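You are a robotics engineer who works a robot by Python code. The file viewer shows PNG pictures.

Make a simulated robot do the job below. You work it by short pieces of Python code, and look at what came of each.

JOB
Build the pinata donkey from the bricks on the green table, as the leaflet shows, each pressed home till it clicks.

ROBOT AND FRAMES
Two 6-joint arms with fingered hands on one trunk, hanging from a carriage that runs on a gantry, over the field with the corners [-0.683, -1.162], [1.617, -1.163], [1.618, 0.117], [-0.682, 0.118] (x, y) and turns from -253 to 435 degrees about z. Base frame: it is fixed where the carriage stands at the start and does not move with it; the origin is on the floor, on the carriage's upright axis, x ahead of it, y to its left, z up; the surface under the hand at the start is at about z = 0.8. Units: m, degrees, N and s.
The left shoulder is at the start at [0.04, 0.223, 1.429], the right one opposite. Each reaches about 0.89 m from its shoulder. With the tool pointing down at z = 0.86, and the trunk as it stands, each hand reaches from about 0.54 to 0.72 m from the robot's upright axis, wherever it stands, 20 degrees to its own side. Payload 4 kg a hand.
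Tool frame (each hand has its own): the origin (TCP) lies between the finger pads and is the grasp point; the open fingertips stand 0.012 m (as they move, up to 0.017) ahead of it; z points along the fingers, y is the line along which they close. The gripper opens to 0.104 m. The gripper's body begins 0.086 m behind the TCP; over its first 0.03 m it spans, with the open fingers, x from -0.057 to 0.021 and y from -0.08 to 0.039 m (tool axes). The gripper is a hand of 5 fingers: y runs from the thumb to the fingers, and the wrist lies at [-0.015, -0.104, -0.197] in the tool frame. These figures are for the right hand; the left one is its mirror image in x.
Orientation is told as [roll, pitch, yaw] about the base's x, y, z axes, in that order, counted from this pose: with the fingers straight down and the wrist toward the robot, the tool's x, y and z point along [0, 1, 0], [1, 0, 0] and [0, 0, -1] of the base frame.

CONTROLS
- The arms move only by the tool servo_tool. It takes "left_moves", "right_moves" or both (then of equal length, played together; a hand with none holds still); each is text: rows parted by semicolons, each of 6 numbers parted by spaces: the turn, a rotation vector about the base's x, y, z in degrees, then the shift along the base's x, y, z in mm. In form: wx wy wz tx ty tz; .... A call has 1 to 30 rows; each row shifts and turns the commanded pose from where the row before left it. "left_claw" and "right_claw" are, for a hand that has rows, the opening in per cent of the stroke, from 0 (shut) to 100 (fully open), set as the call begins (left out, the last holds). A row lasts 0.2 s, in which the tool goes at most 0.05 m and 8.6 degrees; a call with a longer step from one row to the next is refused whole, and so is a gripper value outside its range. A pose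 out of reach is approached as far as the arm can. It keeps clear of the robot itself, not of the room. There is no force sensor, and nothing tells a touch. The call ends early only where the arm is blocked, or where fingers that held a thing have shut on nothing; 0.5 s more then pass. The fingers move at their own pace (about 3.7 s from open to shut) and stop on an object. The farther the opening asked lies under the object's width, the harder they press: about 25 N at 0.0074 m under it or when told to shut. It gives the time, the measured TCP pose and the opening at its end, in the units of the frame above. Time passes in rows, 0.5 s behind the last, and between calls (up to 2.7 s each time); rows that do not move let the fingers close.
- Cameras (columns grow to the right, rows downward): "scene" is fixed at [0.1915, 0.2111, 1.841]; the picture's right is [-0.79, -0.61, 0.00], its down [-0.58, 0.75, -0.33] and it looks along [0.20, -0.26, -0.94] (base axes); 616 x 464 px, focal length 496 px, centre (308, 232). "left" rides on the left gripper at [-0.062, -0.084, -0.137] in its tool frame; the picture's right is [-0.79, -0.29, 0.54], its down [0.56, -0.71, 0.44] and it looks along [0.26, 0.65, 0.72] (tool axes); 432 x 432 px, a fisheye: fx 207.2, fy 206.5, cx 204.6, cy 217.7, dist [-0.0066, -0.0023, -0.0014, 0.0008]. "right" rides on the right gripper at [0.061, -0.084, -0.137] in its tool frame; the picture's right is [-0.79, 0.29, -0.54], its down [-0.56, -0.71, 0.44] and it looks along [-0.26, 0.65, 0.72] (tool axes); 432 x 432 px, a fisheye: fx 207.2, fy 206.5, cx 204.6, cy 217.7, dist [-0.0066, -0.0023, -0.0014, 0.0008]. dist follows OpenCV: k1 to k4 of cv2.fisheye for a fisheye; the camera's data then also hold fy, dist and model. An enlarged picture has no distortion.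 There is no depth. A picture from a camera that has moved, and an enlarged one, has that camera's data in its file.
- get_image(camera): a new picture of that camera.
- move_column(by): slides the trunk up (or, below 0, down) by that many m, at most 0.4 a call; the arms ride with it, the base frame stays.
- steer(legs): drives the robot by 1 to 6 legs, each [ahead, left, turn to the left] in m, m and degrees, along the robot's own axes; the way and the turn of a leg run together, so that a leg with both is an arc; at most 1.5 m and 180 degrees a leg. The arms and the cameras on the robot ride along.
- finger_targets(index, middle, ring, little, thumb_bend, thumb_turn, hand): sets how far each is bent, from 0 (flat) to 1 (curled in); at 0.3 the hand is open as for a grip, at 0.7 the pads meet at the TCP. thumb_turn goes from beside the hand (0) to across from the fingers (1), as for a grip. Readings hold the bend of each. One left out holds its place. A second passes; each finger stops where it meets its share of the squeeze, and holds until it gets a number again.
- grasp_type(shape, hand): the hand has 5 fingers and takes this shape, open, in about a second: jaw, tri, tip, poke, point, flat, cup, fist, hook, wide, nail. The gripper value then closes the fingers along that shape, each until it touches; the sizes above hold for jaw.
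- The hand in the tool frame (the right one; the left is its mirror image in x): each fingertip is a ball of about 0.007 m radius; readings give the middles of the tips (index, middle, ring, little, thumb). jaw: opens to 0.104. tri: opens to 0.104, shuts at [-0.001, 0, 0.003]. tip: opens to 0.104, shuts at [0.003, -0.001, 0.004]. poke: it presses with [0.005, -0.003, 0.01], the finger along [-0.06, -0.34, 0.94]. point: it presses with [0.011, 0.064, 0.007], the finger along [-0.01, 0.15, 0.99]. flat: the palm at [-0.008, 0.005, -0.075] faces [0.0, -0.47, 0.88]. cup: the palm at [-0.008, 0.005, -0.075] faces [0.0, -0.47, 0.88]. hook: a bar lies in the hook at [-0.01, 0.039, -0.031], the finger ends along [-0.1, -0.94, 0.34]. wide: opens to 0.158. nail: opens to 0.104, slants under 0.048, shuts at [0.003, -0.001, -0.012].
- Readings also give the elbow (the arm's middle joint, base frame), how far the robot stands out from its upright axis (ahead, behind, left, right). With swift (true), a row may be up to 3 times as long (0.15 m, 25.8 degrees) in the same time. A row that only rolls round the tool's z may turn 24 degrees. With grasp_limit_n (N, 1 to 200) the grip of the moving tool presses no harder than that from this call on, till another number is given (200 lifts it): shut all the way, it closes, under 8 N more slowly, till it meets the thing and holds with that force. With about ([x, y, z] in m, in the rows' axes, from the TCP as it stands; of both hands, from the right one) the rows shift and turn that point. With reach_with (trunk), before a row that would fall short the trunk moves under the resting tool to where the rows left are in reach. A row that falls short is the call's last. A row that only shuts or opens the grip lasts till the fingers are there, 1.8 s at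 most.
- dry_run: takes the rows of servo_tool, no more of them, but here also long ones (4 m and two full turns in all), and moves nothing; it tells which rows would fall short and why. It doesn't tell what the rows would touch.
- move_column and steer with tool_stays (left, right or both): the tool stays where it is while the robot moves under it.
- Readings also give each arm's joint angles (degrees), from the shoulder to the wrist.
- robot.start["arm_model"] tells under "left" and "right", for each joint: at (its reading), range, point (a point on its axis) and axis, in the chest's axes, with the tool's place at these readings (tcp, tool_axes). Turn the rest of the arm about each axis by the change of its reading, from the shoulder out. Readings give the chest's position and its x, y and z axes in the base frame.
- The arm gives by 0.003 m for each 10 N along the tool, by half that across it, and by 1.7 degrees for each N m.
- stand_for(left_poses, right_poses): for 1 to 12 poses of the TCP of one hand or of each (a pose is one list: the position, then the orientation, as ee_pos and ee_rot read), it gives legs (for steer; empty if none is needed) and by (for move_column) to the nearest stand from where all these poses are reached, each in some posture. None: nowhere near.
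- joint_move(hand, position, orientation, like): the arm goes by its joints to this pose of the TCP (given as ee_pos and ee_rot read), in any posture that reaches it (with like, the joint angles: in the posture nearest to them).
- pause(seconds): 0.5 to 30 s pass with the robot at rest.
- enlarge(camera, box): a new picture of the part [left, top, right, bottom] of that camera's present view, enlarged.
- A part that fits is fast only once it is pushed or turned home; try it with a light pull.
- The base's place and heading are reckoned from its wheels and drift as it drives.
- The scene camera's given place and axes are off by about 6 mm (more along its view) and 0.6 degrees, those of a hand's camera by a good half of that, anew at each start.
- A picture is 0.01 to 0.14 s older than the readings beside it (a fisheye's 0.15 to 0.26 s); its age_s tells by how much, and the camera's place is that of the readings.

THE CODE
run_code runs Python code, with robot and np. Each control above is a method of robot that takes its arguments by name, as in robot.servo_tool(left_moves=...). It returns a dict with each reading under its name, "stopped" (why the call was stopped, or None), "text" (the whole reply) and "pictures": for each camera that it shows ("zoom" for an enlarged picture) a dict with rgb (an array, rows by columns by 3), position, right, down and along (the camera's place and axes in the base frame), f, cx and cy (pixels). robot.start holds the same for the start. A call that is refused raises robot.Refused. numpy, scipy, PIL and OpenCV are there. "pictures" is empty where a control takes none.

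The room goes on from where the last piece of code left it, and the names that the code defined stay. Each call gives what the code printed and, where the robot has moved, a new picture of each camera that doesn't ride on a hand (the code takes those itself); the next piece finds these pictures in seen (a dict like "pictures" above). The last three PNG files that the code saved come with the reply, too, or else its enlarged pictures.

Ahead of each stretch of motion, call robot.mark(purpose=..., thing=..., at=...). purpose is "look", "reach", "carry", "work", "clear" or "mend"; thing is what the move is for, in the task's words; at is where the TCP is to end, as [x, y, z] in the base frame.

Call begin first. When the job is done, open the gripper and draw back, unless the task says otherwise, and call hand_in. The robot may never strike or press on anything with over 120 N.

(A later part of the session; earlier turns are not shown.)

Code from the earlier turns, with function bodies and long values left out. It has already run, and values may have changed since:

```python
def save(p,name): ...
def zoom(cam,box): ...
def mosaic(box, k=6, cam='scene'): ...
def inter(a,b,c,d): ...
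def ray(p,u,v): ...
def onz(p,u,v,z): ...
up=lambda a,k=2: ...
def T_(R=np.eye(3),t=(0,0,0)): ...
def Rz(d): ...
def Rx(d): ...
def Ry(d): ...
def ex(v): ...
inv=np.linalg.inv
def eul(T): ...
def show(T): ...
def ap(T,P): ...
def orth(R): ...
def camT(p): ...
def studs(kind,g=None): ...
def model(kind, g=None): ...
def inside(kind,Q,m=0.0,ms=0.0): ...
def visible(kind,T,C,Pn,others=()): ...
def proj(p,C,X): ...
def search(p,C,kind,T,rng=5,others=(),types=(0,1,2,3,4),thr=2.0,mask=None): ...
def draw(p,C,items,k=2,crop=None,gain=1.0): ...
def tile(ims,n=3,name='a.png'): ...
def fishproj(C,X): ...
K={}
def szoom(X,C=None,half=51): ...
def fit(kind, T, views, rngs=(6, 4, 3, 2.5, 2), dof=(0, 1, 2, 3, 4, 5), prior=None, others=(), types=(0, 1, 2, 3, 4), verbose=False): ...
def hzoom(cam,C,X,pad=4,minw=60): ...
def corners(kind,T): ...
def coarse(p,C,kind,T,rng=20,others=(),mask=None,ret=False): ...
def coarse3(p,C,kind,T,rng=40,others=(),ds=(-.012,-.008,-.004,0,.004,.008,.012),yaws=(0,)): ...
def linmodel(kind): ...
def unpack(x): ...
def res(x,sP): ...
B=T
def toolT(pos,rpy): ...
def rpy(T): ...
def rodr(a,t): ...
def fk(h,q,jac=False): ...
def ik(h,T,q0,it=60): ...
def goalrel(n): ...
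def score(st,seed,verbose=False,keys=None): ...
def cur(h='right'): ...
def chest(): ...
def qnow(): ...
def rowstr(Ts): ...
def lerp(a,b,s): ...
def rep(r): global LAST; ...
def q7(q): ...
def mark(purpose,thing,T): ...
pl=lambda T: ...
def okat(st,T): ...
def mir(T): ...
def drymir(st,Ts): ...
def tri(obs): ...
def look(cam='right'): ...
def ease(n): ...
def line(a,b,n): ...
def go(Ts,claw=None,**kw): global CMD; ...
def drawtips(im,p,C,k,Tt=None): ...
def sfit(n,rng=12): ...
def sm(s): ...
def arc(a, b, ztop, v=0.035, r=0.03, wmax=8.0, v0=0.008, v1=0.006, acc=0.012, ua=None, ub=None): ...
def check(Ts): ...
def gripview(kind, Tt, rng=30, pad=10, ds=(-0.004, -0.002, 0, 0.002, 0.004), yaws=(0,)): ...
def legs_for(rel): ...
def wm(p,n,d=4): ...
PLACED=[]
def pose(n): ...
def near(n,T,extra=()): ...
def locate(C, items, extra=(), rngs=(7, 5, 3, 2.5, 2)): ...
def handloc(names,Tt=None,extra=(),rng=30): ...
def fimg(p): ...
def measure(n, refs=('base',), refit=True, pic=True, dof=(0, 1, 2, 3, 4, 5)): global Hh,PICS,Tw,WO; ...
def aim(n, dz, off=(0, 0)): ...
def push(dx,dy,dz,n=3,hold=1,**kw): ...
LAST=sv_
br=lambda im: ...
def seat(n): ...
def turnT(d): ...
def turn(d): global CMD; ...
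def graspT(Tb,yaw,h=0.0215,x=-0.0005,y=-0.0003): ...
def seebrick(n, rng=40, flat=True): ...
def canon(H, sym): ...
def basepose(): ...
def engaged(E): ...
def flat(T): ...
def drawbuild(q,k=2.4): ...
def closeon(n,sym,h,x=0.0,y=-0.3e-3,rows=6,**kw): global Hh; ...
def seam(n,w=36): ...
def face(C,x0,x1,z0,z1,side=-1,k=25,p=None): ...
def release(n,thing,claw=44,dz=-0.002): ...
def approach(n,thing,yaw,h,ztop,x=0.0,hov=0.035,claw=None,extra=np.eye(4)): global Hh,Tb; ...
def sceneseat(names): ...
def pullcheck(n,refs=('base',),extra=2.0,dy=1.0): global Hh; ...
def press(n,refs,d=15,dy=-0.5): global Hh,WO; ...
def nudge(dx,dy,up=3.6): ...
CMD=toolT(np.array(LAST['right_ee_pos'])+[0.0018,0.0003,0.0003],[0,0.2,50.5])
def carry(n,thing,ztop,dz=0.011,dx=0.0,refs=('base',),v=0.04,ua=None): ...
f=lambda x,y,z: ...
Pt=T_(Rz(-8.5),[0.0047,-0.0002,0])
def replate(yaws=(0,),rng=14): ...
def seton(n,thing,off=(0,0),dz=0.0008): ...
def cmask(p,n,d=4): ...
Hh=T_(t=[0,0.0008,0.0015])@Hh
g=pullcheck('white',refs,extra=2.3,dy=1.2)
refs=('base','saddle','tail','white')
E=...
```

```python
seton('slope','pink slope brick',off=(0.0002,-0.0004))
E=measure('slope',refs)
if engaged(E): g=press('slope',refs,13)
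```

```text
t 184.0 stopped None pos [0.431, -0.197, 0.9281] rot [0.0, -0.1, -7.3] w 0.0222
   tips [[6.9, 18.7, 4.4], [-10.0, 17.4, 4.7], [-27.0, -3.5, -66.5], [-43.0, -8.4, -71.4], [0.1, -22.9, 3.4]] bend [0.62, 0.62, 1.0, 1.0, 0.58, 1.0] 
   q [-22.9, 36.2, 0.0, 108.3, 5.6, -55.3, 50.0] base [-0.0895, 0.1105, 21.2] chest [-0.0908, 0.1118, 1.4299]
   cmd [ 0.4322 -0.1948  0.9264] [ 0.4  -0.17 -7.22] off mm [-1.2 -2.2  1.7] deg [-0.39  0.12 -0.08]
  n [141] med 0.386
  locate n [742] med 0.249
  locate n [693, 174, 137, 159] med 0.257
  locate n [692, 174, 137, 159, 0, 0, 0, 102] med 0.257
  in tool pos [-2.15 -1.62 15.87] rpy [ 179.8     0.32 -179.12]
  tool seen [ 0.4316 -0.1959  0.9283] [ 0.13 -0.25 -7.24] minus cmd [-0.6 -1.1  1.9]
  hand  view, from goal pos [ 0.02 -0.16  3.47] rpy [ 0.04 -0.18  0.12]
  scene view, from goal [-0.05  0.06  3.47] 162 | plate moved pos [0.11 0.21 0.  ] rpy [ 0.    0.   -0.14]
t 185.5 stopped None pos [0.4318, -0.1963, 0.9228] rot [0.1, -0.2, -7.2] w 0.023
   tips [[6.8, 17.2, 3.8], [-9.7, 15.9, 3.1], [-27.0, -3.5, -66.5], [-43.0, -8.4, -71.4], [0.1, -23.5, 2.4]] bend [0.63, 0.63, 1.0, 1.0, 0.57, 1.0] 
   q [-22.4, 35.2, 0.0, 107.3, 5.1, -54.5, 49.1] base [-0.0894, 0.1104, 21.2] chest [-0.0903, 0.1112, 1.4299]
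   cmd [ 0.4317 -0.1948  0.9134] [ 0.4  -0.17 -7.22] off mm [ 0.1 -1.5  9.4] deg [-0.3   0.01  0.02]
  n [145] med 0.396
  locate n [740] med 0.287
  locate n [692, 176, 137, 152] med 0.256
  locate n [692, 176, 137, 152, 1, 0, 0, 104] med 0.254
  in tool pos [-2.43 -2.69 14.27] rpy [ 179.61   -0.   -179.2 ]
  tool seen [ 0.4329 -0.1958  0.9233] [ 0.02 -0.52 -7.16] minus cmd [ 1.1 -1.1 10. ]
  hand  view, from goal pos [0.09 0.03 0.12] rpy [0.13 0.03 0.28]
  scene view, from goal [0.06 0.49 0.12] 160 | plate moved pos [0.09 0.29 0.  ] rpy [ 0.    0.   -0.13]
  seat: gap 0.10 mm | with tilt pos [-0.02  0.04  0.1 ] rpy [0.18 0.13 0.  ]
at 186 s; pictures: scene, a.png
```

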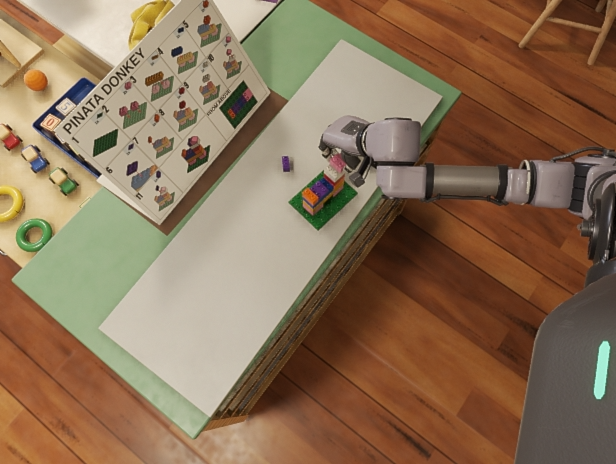

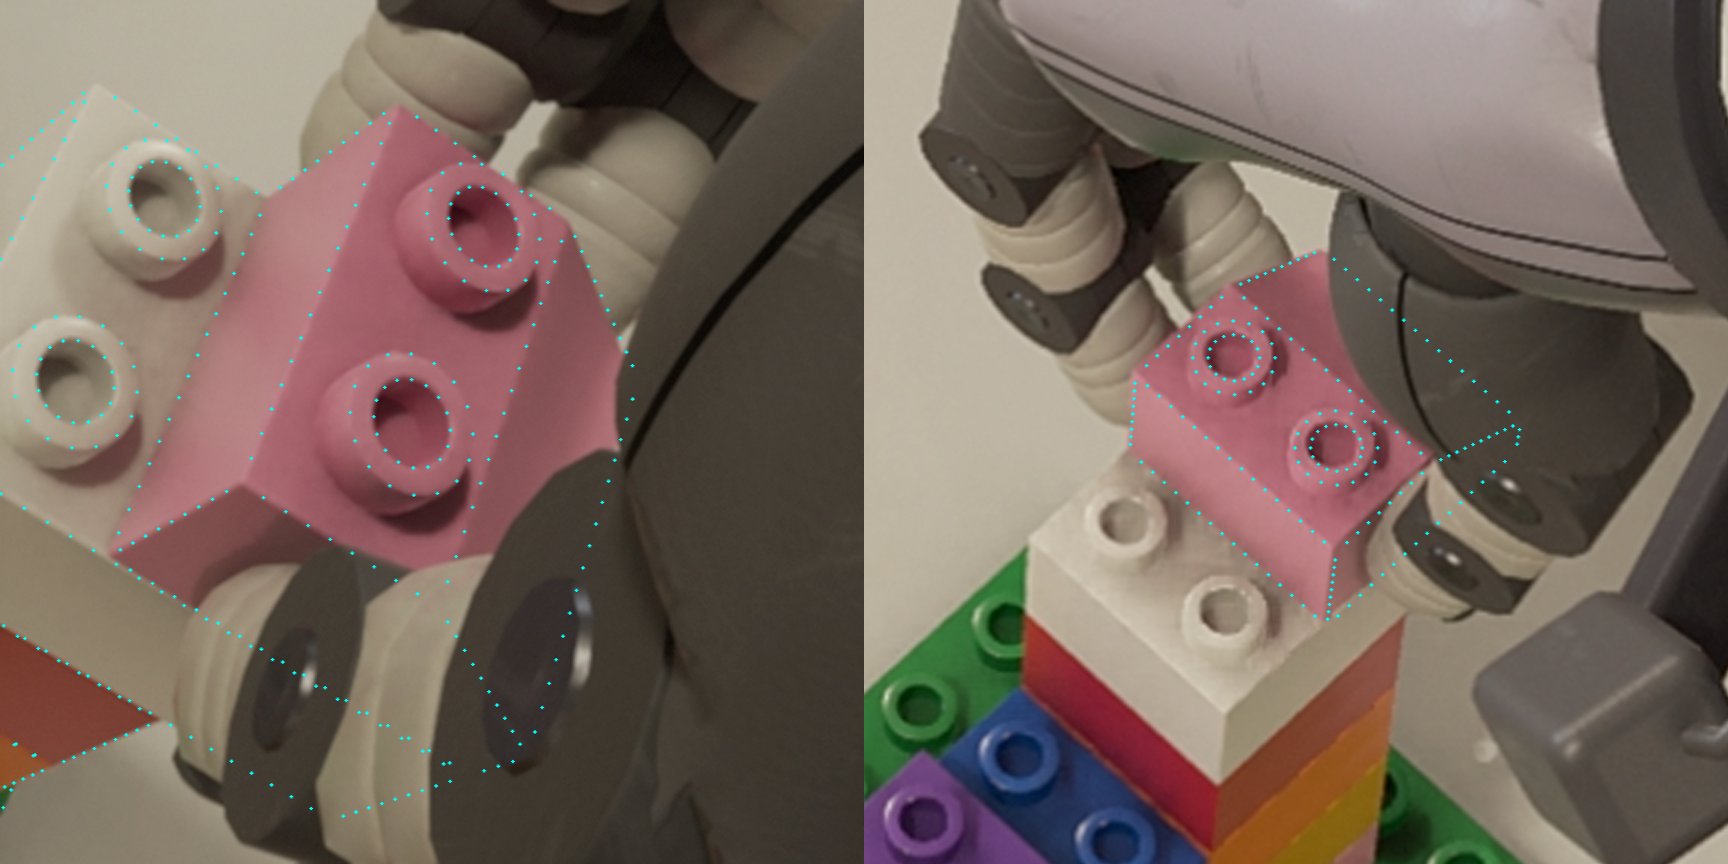

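```python
import inspect
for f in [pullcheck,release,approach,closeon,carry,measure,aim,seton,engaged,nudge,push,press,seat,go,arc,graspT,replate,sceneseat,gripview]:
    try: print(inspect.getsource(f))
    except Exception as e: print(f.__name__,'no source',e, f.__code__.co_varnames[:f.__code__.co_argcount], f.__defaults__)
print(PLACED, refs); show(CMD); show(Hh)
```

```text
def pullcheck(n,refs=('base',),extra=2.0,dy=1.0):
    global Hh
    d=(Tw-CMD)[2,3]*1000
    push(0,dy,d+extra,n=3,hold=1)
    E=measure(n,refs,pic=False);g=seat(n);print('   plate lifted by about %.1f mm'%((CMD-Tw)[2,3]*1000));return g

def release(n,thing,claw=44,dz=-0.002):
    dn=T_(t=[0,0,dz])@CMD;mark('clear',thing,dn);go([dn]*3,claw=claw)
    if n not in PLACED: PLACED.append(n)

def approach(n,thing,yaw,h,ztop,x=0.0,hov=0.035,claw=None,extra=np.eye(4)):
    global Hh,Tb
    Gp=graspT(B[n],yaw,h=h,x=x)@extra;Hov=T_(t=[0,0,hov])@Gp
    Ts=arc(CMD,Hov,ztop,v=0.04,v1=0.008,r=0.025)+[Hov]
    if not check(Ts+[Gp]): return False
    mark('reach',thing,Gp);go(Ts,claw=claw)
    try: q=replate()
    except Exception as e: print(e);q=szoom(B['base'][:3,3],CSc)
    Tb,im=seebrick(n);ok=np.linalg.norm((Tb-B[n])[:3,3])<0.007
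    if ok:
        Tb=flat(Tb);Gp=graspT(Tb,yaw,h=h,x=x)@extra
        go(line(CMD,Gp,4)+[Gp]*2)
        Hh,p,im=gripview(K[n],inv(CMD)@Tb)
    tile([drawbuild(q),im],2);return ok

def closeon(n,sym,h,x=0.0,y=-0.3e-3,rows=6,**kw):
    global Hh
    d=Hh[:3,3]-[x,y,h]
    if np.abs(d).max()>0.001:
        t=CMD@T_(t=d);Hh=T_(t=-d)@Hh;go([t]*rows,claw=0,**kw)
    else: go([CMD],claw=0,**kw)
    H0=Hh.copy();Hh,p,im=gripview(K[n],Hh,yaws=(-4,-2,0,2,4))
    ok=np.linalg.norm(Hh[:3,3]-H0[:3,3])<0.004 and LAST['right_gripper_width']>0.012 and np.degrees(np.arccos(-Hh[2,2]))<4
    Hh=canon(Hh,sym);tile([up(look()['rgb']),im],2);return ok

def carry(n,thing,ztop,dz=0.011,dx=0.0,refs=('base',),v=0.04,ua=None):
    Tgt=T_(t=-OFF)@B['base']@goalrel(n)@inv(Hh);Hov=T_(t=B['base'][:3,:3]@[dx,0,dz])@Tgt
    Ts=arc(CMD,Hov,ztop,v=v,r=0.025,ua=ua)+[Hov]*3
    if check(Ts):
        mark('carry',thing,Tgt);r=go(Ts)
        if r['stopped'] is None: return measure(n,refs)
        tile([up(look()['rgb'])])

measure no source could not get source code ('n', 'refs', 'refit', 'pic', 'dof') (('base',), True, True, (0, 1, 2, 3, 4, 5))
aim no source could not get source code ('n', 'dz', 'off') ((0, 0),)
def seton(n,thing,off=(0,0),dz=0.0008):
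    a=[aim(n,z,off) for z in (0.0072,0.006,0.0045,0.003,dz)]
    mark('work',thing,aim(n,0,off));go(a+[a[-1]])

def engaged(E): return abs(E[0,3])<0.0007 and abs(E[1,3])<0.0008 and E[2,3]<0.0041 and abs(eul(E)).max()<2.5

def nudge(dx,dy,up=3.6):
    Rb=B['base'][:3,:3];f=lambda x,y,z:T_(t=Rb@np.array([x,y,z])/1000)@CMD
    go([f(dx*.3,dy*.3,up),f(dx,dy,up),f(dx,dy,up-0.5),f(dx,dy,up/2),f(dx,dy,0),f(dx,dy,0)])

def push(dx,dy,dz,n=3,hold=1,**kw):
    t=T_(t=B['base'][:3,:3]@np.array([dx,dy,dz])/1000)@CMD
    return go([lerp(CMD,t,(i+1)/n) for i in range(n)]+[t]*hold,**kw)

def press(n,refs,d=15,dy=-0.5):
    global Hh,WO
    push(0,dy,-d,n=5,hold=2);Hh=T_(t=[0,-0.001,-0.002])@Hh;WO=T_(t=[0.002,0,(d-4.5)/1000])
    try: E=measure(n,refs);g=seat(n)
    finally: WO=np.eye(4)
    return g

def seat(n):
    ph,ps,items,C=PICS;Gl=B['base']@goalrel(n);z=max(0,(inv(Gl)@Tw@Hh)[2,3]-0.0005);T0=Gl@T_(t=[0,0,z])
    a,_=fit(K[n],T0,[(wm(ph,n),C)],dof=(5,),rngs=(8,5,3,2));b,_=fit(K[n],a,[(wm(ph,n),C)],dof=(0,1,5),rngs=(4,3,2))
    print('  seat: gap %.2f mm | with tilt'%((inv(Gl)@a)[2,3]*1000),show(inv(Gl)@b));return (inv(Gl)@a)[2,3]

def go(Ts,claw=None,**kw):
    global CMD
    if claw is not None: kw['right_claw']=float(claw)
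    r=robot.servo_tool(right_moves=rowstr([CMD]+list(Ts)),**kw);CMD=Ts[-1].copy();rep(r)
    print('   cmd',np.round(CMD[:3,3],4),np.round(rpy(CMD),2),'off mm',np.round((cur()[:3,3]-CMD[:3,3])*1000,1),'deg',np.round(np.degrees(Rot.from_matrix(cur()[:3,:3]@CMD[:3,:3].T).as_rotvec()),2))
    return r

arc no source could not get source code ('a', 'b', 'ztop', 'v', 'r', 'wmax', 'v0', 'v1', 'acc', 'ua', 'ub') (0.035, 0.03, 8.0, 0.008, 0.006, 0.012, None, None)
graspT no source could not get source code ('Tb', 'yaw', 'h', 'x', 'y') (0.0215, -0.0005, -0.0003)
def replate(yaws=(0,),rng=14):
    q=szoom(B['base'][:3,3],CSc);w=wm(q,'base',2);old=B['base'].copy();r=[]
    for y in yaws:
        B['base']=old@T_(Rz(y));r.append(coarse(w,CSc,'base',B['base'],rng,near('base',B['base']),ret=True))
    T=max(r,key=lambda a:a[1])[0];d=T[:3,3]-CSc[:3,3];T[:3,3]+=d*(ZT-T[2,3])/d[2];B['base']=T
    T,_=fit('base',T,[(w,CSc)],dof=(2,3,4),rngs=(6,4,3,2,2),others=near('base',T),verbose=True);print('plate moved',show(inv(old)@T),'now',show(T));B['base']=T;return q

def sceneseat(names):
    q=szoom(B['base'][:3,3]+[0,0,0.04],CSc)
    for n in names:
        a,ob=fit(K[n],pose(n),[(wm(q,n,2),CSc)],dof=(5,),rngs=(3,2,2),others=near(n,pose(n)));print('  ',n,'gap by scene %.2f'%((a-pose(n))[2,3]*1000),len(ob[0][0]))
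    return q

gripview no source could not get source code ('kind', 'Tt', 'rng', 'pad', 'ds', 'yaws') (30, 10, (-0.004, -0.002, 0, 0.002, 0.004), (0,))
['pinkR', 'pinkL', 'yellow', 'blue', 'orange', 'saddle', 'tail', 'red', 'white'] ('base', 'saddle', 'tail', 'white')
at 186 s; pictures: none, as the robot has not moved
```

```python
print(show(CMD),show(Hh))
mark('work','pink slope brick',CMD)
Hh=T_(t=[0,0.0008,0.0015])@Hh
g=pullcheck('slope',refs,extra=2.3,dy=1.2)
tile([up(look()['rgb'])])
```

```text
pos [ 431.75 -194.76  913.36] rpy [179.83  -0.4   82.79] pos [-2.43 -2.69 14.27] rpy [ 179.61   -0.   -179.2 ]
t 186.5 stopped None pos [0.4311, -0.1982, 0.9248] rot [0.1, 0.1, -7.4] w 0.0217
   tips [[6.8, 17.2, 3.8], [-9.6, 17.3, 3.5], [-27.0, -3.5, -66.5], [-43.0, -8.4, -71.4], [-0.3, -22.7, 3.2]] bend [0.63, 0.63, 1.0, 1.0, 0.57, 1.0] 
   q [-22.8, 36.0, 0.0, 107.8, 5.5, -54.9, 49.8] base [-0.0894, 0.1105, 21.2] chest [-0.0909, 0.1118, 1.4295]
   cmd [ 0.4329 -0.1949  0.9256] [ 0.4  -0.17 -7.22] off mm [-1.8 -3.3 -0.8] deg [-0.27  0.31 -0.18]
  n [144] med 0.372
  locate n [744] med 0.252
  locate n [696, 176, 135, 159] med 0.258
  locate n [694, 176, 135, 159, 1, 0, 0, 107] med 0.261
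  in tool pos [-2.31 -2.18 15.75] rpy [ 179.81   -0.01 -179.28]
  tool seen [ 0.4324 -0.196   0.9247] [ 0.07 -0.27 -7.24] minus cmd [-0.5 -1.  -0.9]
  hand  view, from goal pos [0.15 0.06 0.03] rpy [0.08 0.09 0.28]
  scene view, from goal [-0.19  0.59  0.03] 159 | plate moved pos [ 1.38 -0.44  0.  ] rpy [ 0.    0.   -0.05]
  seat: gap 0.14 mm | with tilt pos [-0.05  0.05  0.11] rpy [0.24 0.25 0.  ]
   plate lifted by about 0.9 mm
at 186 s; pictures: scene, a.png
```

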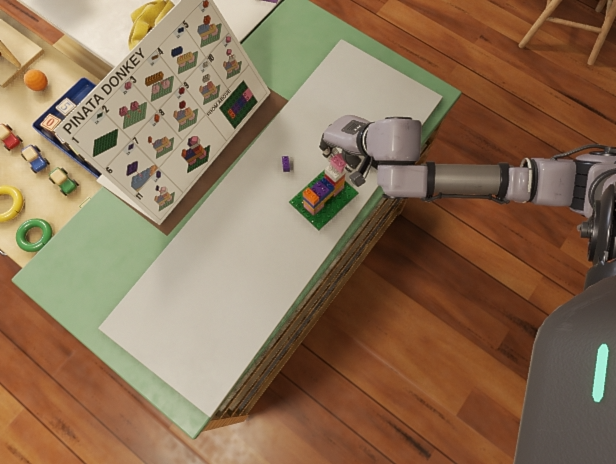

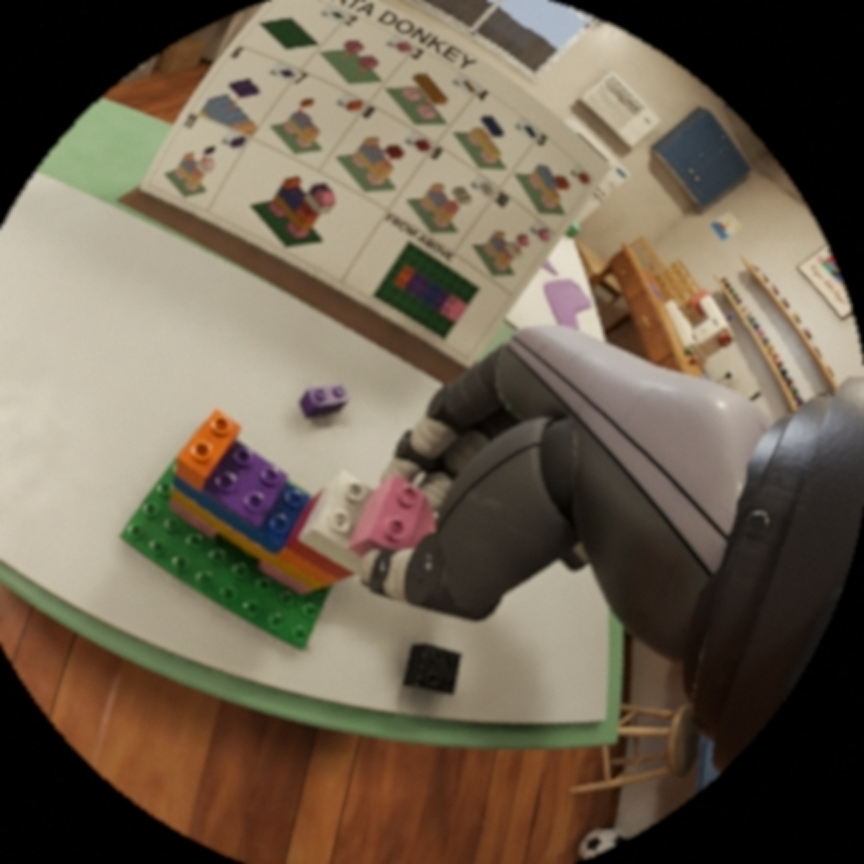

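```python
release('slope','pink slope brick',claw=44,dz=-0.0015)
q=replate()
a=robot.enlarge(camera='scene',box=[120,120,230,230])['pictures']['zoom']['rgb']
b=robot.enlarge(camera='scene',box=[195,65,270,140])['pictures']['zoom']['rgb']
print(a.shape,b.shape)
tile([a,b,drawbuild(q)],2)
print(show(goalrel('ear')),show(goalrel('slope')),show(goalrel('white')),show(B['ear']))
```

```text
t 187.5 stopped None pos [0.432, -0.1971, 0.924] rot [0.2, 0.1, -7.4] w 0.036
   tips [[8.1, 23.4, 4.2], [-10.0, 24.4, 3.9], [-26.8, -5.4, -63.4], [-42.0, -8.4, -69.2], [0.0, -29.9, 3.2]] bend [0.57, 0.57, 1.0, 1.0, 0.57, 1.0] 
   q [-22.6, 35.8, 0.0, 107.5, 5.5, -54.8, 49.6] base [-0.0894, 0.1105, 21.2] chest [-0.0908, 0.1119, 1.4298]
   cmd [ 0.4329 -0.1949  0.9241] [ 0.4  -0.17 -7.22] off mm [-0.9 -2.2 -0.1] deg [-0.17  0.3  -0.18]
  n [1110] med 0.178
plate moved pos [ 1.35 -0.5   0.  ] rpy [ 0.    0.   -0.06] now pos [ 436.18 -151.59  806.42] rpy [  0.    0.  -98.3]
(464, 616, 3) (464, 616, 3)
pos [ 24.    0.  102.5] rpy [0. 0. 0.] pos [ 48.    0.  102.5] rpy [0. 0. 0.] pos [40.   0.  83.3] rpy [0. 0. 0.] pos [ 554.04 -164.27  806.42] rpy [   0.      0.   -136.43]
at 188 s; pictures: scene, a.png
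```

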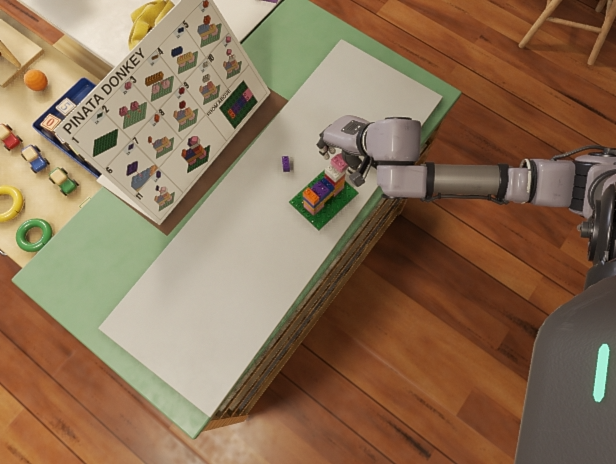

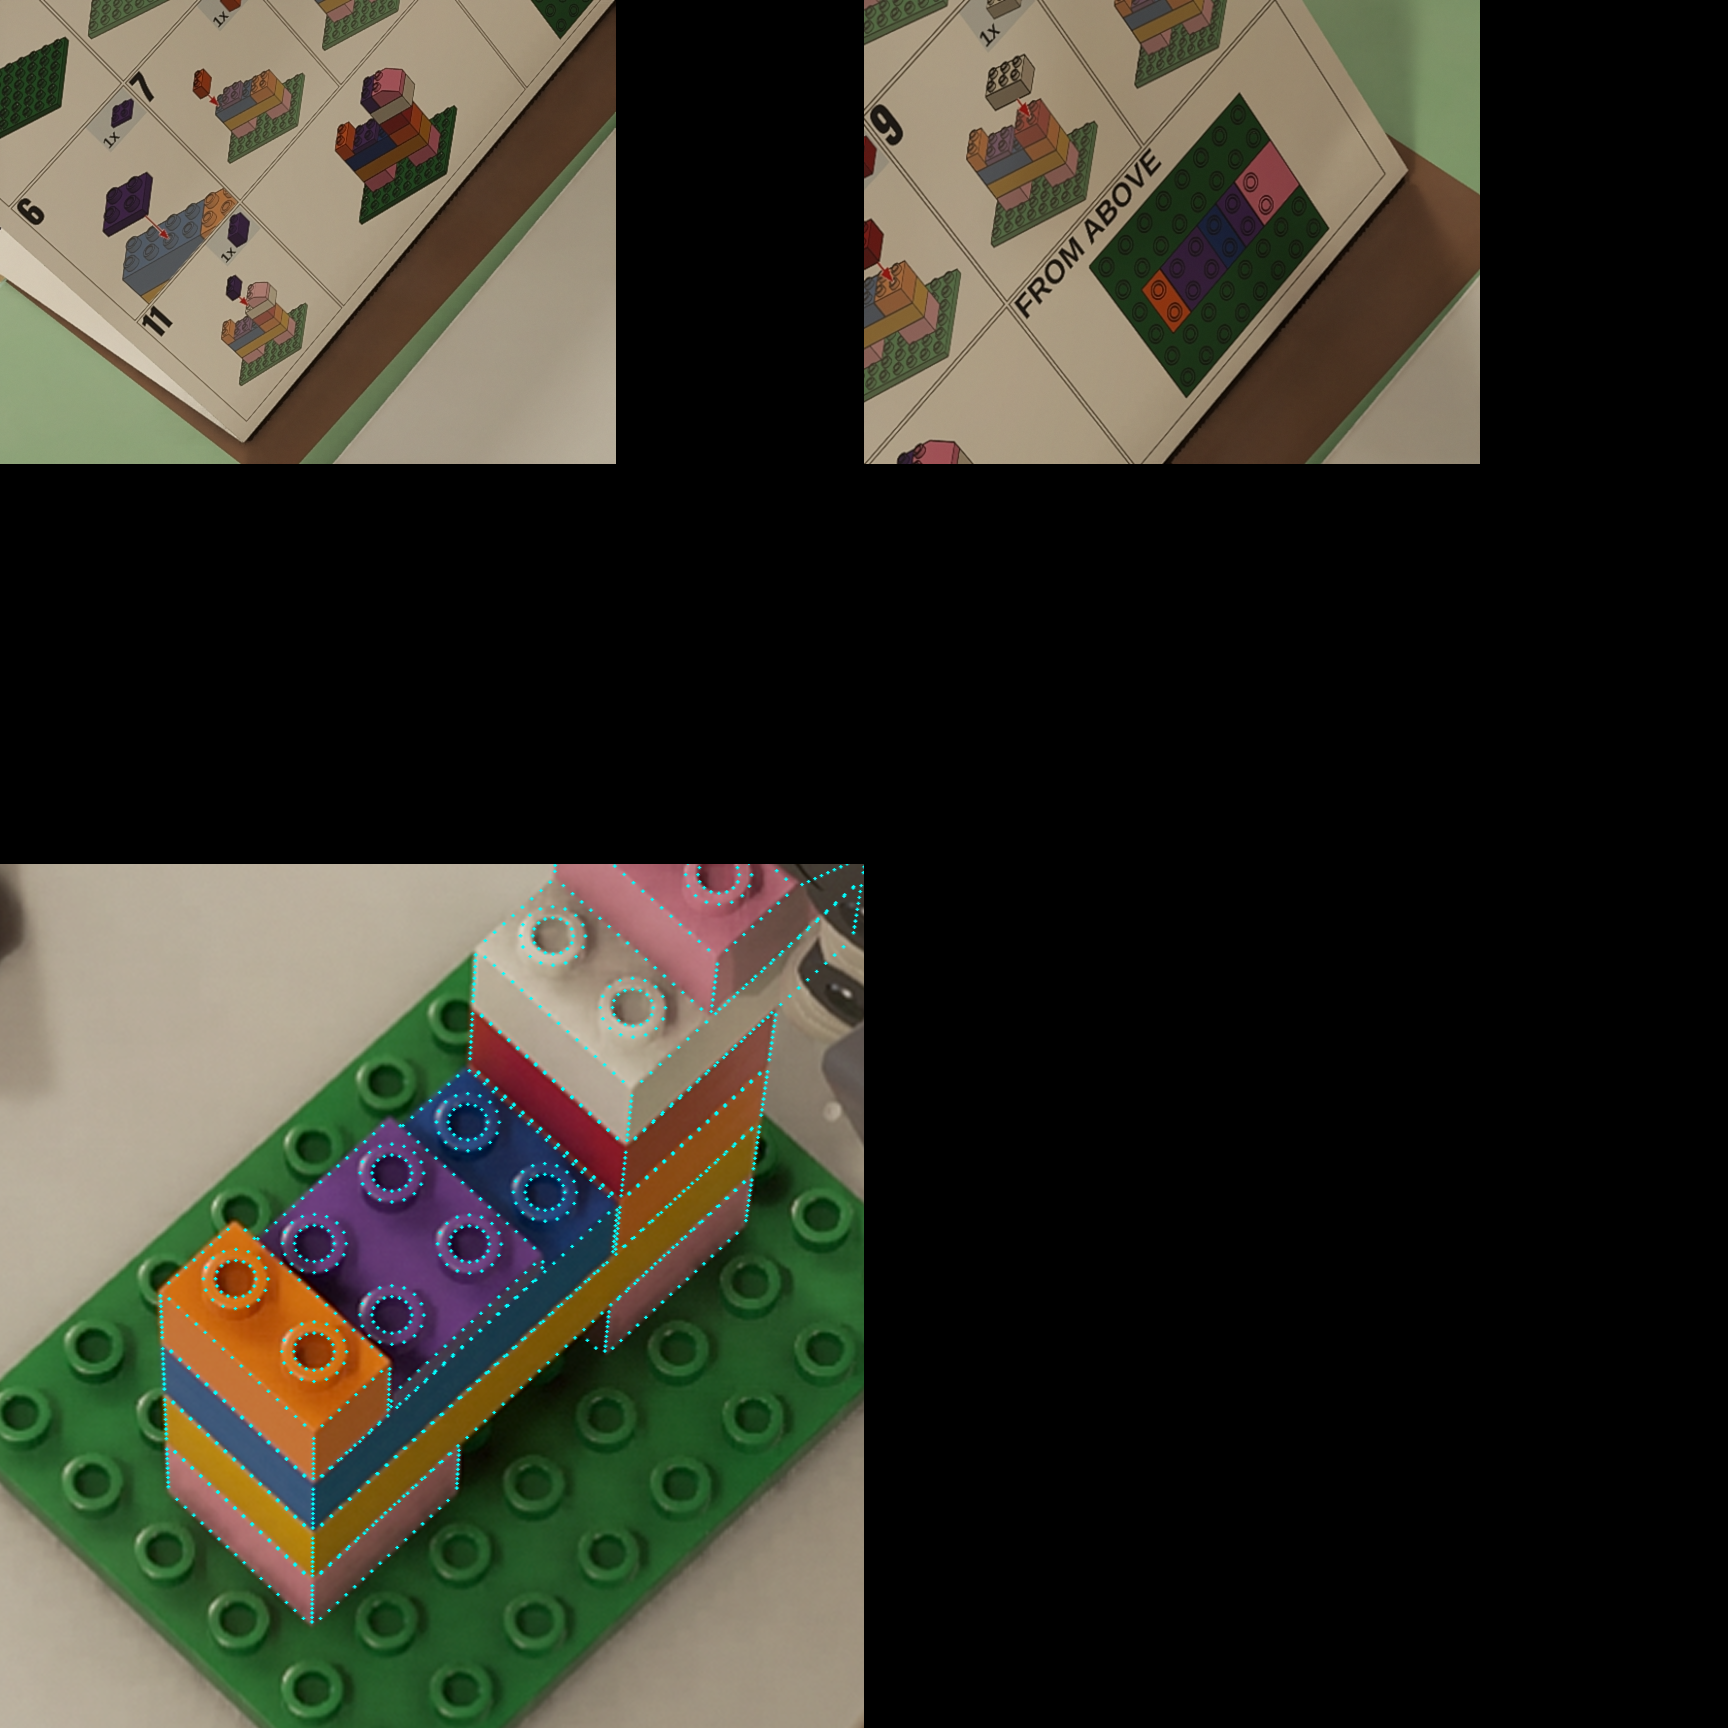

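```python
try:
    print(sfit('ear') is not None, show(B['ear']))
except Exception as e: print('sfit',e)
Gp=graspT(B['ear'],90,h=0.0195,x=0,y=0)@inv(Pt)
print(show(Gp),rpy(Gp))
# clearance of hand boxes to build boxes
def boxpts(lo,hi,n=12): 
    g=np.meshgrid(*[np.linspace(a,b,n) for a,b in zip(lo,hi)]);return np.stack([x.ravel() for x in g],1)
hand=np.vstack([boxpts([-0.058,-0.08,-0.129],[0.024,0.041,-0.086]),boxpts([-0.058,-0.03,-0.086],[0.024,0.05,-0.04]),boxpts([-0.015,-0.068,-0.086],[0.024,0.065,0.011]),boxpts([-0.06,-0.15,-0.24],[0.03,-0.05,-0.15])])
def clear(T):
    P=ap(inv(B['base'])@T,hand);d=[]
    for lo,hi in (([0.016,-0.016,0],[0.064,0.016,0.107]),([0.032,-0.016,0],[0.064,0.016,0.1262]),([-0.048,-0.016,0],[0.016,0.016,0.088])):
        d.append(np.linalg.norm(np.maximum(0,np.maximum(np.array(lo)-P,P-np.array(hi))),axis=1).min())
    return np.round(np.array(d)*1000)
for dz in (0,0.02,0.04,0.06,0.08,0.1): print(dz,clear(T_(t=[0,0,dz])@Gp))
Hov=T_(t=[0,0,0.07])@Gp
Ts=arc(CMD,Hov,0.975,v=0.04,v1=0.008,r=0.02)+[Hov]
for t in Ts: print(np.round(t[:3,3],4),np.round(rpy(t),1),clear(t))
print(check(Ts+[Gp]))
```

```text
True pos [ 554.04 -164.27  806.42] rpy [   0.      0.   -136.43]
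pos [ 550.31 -167.14  825.92] rpy [180.     0.    35.07] [  0.       0.     -54.9349]
0 [26. 37. 18.]
0.02 [32. 37. 36.]
0.04 [36. 39. 38.]
0.06 [39. 39. 42.]
0.08 [49. 42. 42.]
0.1 [64. 52. 46.]
[ 0.4329 -0.1949  0.9384] [ 0.4 -0.2 -7.2] [14.  0. 33.]
[ 0.4347 -0.1945  0.9642] [ 0.4 -0.2 -9.1] [40. 20. 59.]
[ 0.457  -0.1892  0.975 ] [  0.3  -0.1 -17. ] [50. 31. 70.]
[ 0.4772 -0.1845  0.975 ] [  0.3  -0.1 -25. ] [50. 31. 69.]
[ 0.4959 -0.18    0.975 ] [  0.2  -0.  -32.9] [51. 36. 69.]
[ 0.5151 -0.1755  0.975 ] [  0.1  -0.  -40.9] [56. 48. 70.]
[ 0.5369 -0.1703  0.9735] [  0.1  -0.  -48.8] [70. 69. 73.]
[ 0.5503 -0.1671  0.9504] [ -0.    0.  -54.9] [74. 70. 61.]
[ 0.5503 -0.1671  0.9251] [ -0.    0.  -54.9] [63. 51. 46.]
[ 0.5503 -0.1671  0.907 ] [ -0.    0.  -54.9] [50. 42. 42.]
[ 0.5503 -0.1671  0.8959] [ -0.    0.  -54.9] [43. 40. 42.]
[ 0.5503 -0.1671  0.8959] [  0.    0.  -54.9] [43. 40. 42.]
13 rows: every row is in reach | sv min 0.065 j2 min 13 err 0.0000
True
at 188 s; pictures: scene, 717_zoom.png
```

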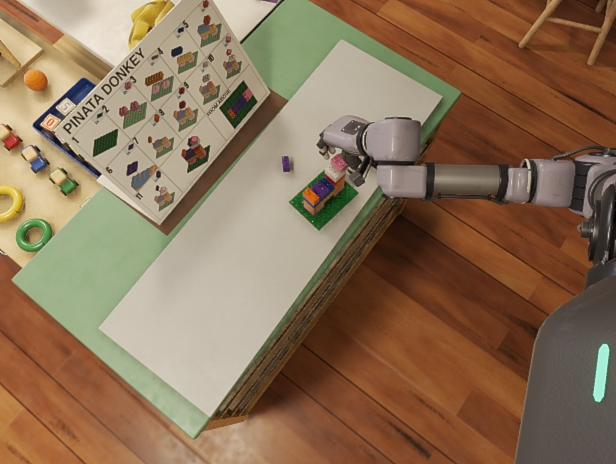

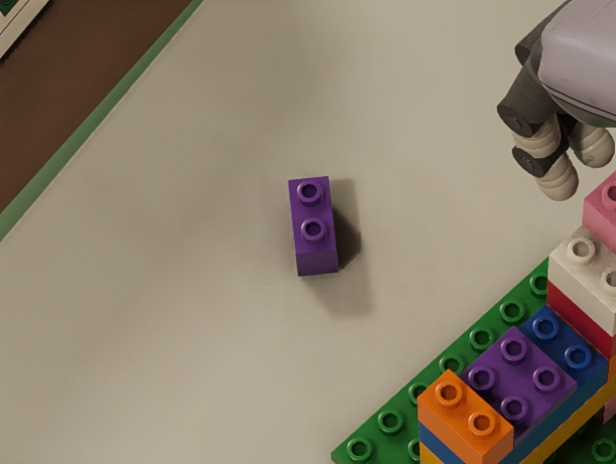

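```python
Hov=T_(t=[0,0,0.10])@Gp
Ts=arc(CMD,Hov,0.968,v=0.04,v1=0.008,r=0.02)
if check(Ts+[Gp]):
    mark('reach','purple 1x2 brick',Gp);go(Ts)
    rep(robot.grasp_type(shape='tip',hand='right'))
    H2=T_(t=[0,0,0.032])@Gp
    go(line(CMD,H2,7)+[H2],claw=43)
    q=replate()
    Tb,im=seebrick('ear');print(show(Tb),show(B['ear']))
    tile([up(look()['rgb']),im],2)
```

```text
11 rows: every row is in reach | sv min 0.069 j2 min 13 err 0.0000
t 190.1 stopped None pos [0.5485, -0.1689, 0.9255] rot [-0.2, 0.4, -55.1] w 0.0448
   tips [[8.3, 29.5, 4.2], [-10.5, 30.7, 4.5], [-26.1, -7.0, -55.5], [-41.3, -9.9, -61.8], [-0.5, -30.9, 3.0]] bend [0.53, 0.53, 0.95, 0.96, 0.52, 1.0] 
   q [14.3, 15.7, 0.0, 75.2, -20.2, -79.9, 75.6] base [-0.0894, 0.1105, 21.2] chest [-0.0909, 0.1118, 1.4298]
   cmd [ 0.5503 -0.1671  0.9259] [ -0.     0.   -54.93] off mm [-1.8 -1.8 -0.4] deg [ 0.21  0.39 -0.16]
t 191.0 stopped None pos [0.5485, -0.1691, 0.9257] rot [-0.2, 0.2, -55.0] w 0.0973
   tips [[11.3, 56.5, 2.7], [-10.3, -4.7, -44.8], [-26.1, -7.0, -55.5], [-41.3, -9.9, -61.8], [0.4, -59.6, 1.3]] bend [0.31, 0.91, 0.95, 0.96, 0.34, 0.98] 
   q [14.3, 15.7, 0.0, 75.3, -20.2, -79.8, 75.6] base [-0.0894, 0.1105, 21.2] chest [-0.0908, 0.1119, 1.4298]
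t 193.2 stopped None pos [0.5499, -0.1687, 0.8555] rot [-0.2, 0.4, -55.1] w 0.0448
   tips [[8.0, 27.9, 4.0], [-9.7, -3.7, -46.8], [-26.7, -7.0, -55.0], [-42.1, -8.8, -62.0], [-0.2, -30.7, 2.7]] bend [0.54, 0.93, 0.95, 0.96, 0.53, 1.0] 
   q [16.1, 13.6, 0.0, 59.9, -23.9, -67.4, 81.3] base [-0.0894, 0.1105, 21.2] chest [-0.0908, 0.1119, 1.4298]
   cmd [ 0.5503 -0.1671  0.8579] [  0.     0.   -54.93] off mm [-0.4 -1.6 -2.4] deg [ 0.21  0.39 -0.16]
  n [370] med 0.182
plate moved pos [-0.03  0.09  0.  ] rpy [0.   0.   0.05] now pos [ 436.27 -151.57  806.42] rpy [  0.     0.   -98.25]
  n [116] med 0.226
ear seen pos [ 554.62 -163.7   807.52] rpy [   0.09   -0.41 -136.7 ] | expected pos [ 554.04 -164.27  806.42] rpy [   0.      0.   -136.43]
pos [ 554.62 -163.7   807.52] rpy [   0.09   -0.41 -136.7 ] pos [ 554.04 -164.27  806.42] rpy [   0.      0.   -136.43]
at 193 s; pictures: scene, a.png
```

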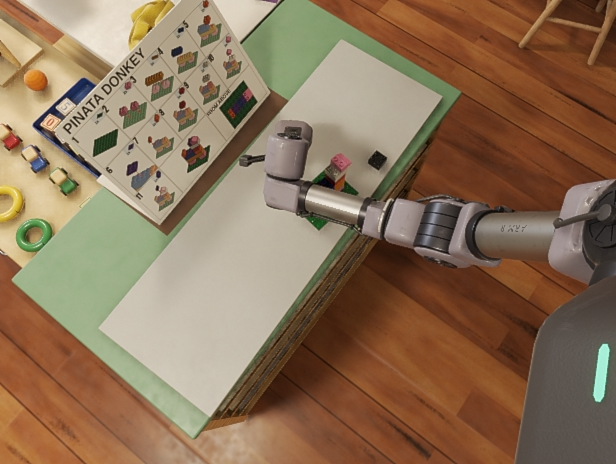

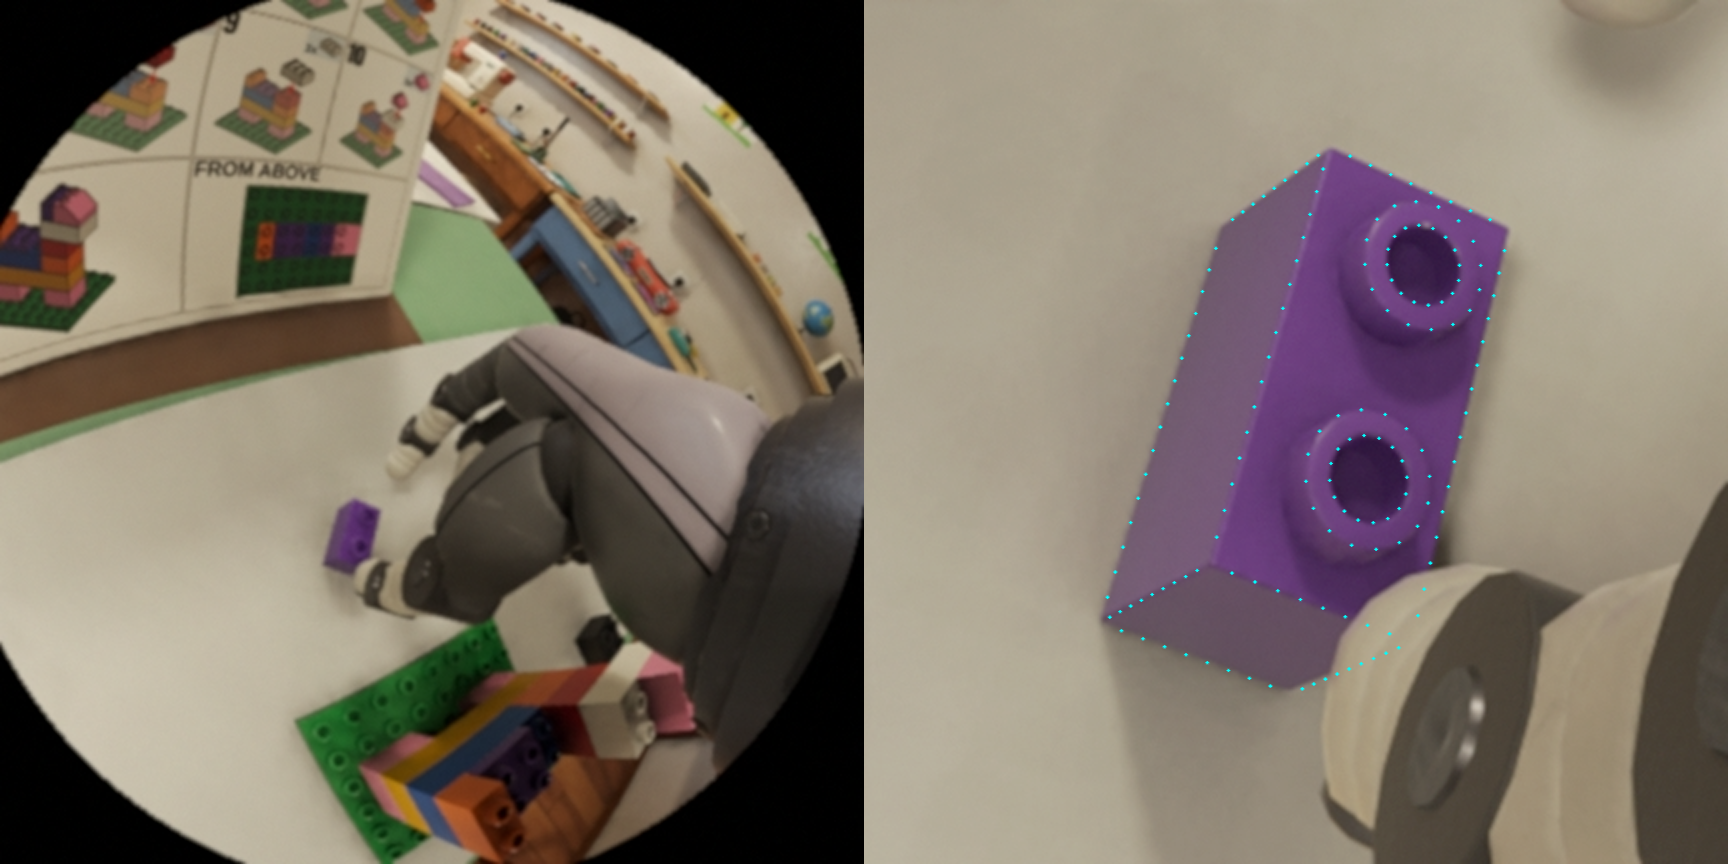

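```python
Tb=flat(Tb);Gp=graspT(Tb,90,h=0.0195,x=0,y=0)@inv(Pt)
go(line(CMD,Gp,4)+[Gp]*2)
Hh,p,im=gripview(K['ear'],inv(CMD)@Tb)
print('want',show(inv(Gp)@Tb),'have',show(Hh))
tile([up(look()['rgb']),im],2)
```

```text
t 194.6 stopped None pos [0.5502, -0.1682, 0.8266] rot [-0.3, 0.4, -55.6] w 0.0448
   tips [[8.3, 28.3, 3.4], [-9.7, -3.7, -46.8], [-26.7, -7.0, -55.0], [-42.1, -8.8, -62.0], [-0.2, -30.7, 2.7]] bend [0.53, 0.93, 0.95, 0.96, 0.54, 1.0] 
   q [18.5, 12.6, 0.0, 50.5, -26.6, -61.4, 85.1] base [-0.0894, 0.1105, 21.2] chest [-0.0908, 0.1118, 1.4298]
   cmd [ 0.5509 -0.1665  0.827 ] [  0.    0.  -55.2] off mm [-0.7 -1.7 -0.4] deg [ 0.16  0.47 -0.4 ]
  n [147] med 0.222
in tool: pos [ 5.07 -0.01 19.54] axis tilt [ 0.08 -0.08] yaw 8.76
want pos [ 4.7 -0.2 19.5] rpy [-180.     0.   171.5] have pos [ 5.07 -0.01 19.54] rpy [-179.93    0.09  171.24]
at 195 s; pictures: scene, a.png
```

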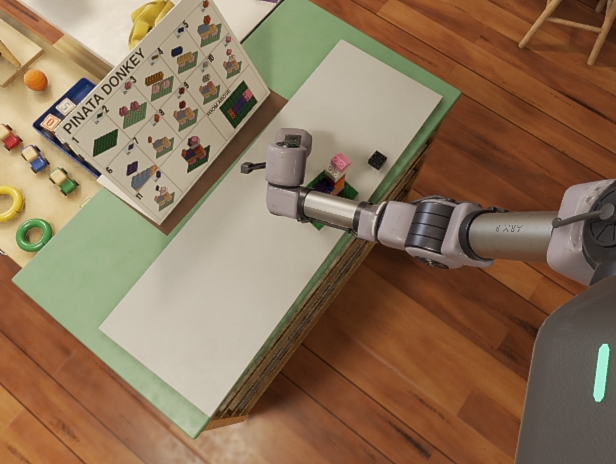

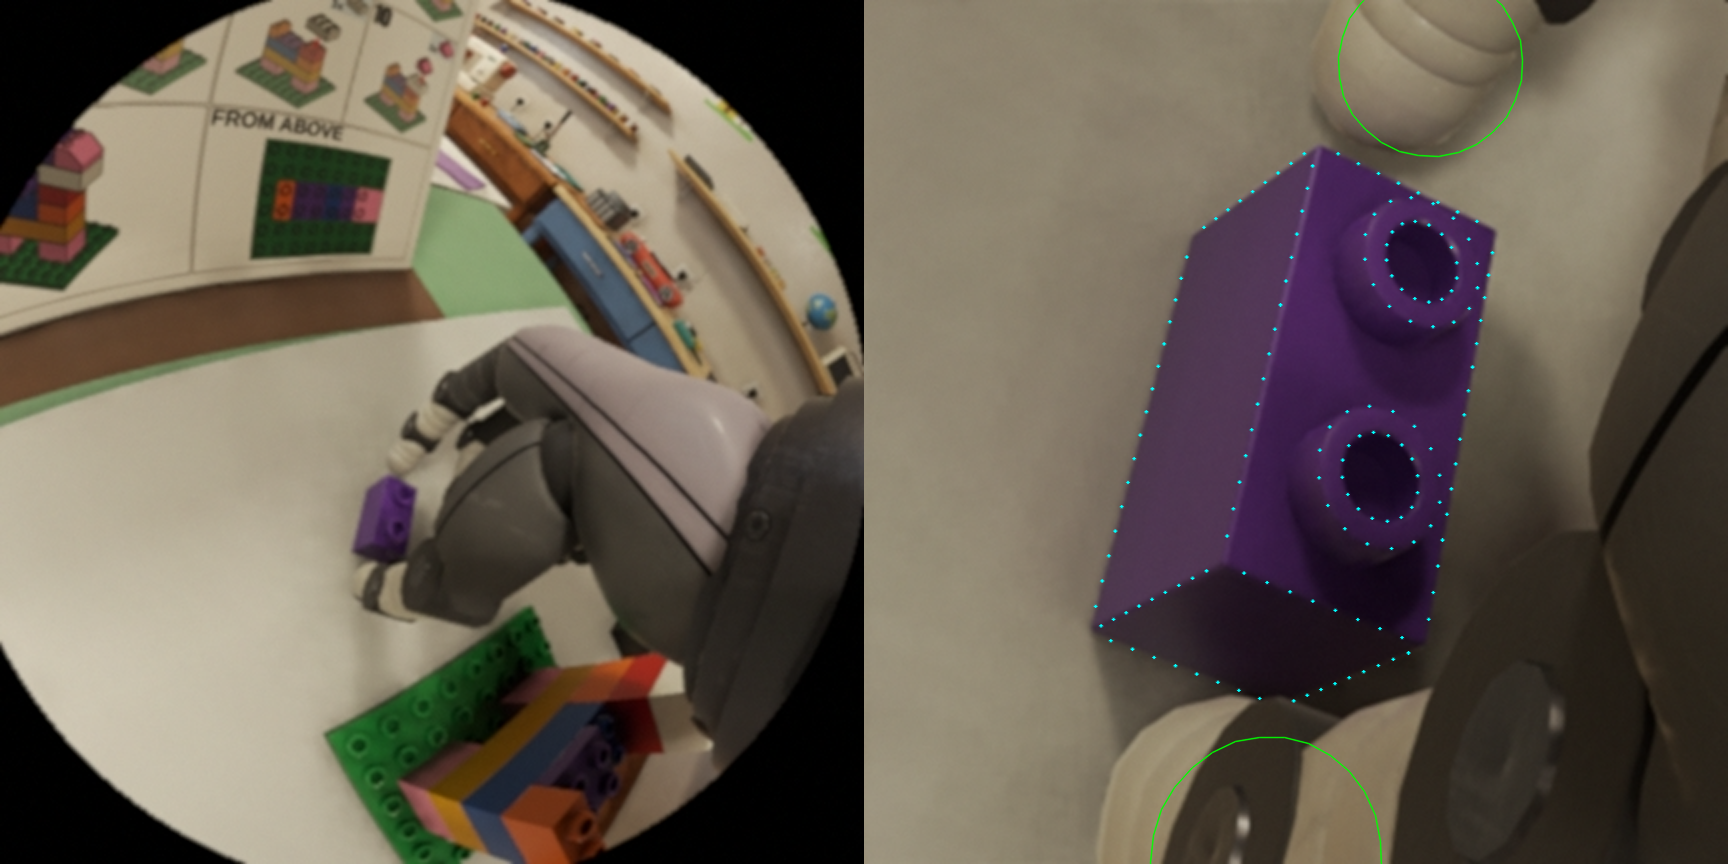

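```python
ok=closeon('ear',180,Hh[2,3],x=Hh[0,3],y=Hh[1,3]);print(ok,show(Hh))
```

```text
t 196.2 stopped None pos [0.5499, -0.1681, 0.8265] rot [-0.3, 0.5, -55.5] w 0.0254
   tips [[6.8, 19.5, 4.3], [-10.1, -3.0, -53.6], [-26.9, -7.0, -61.9], [-42.6, -9.3, -67.4], [-4.3, -18.1, 2.2]] bend [0.6, 0.97, 0.99, 1.0, 0.6, 1.0] 
   q [18.4, 12.6, 0.0, 50.6, -26.6, -61.4, 85.1] base [-0.0894, 0.1105, 21.2] chest [-0.0908, 0.1119, 1.4298]
   cmd [ 0.5509 -0.1665  0.827 ] [  0.    0.  -55.2] off mm [-1.  -1.6 -0.5] deg [ 0.24  0.53 -0.3 ]
  n [137] med 0.203
in tool: pos [ 2.78  1.39 18.57] axis tilt [1.46 1.13] yaw 16.43
True pos [ 2.78  1.39 18.57] rpy [178.51   1.08 163.57]
at 196 s; pictures: scene, a.png
```

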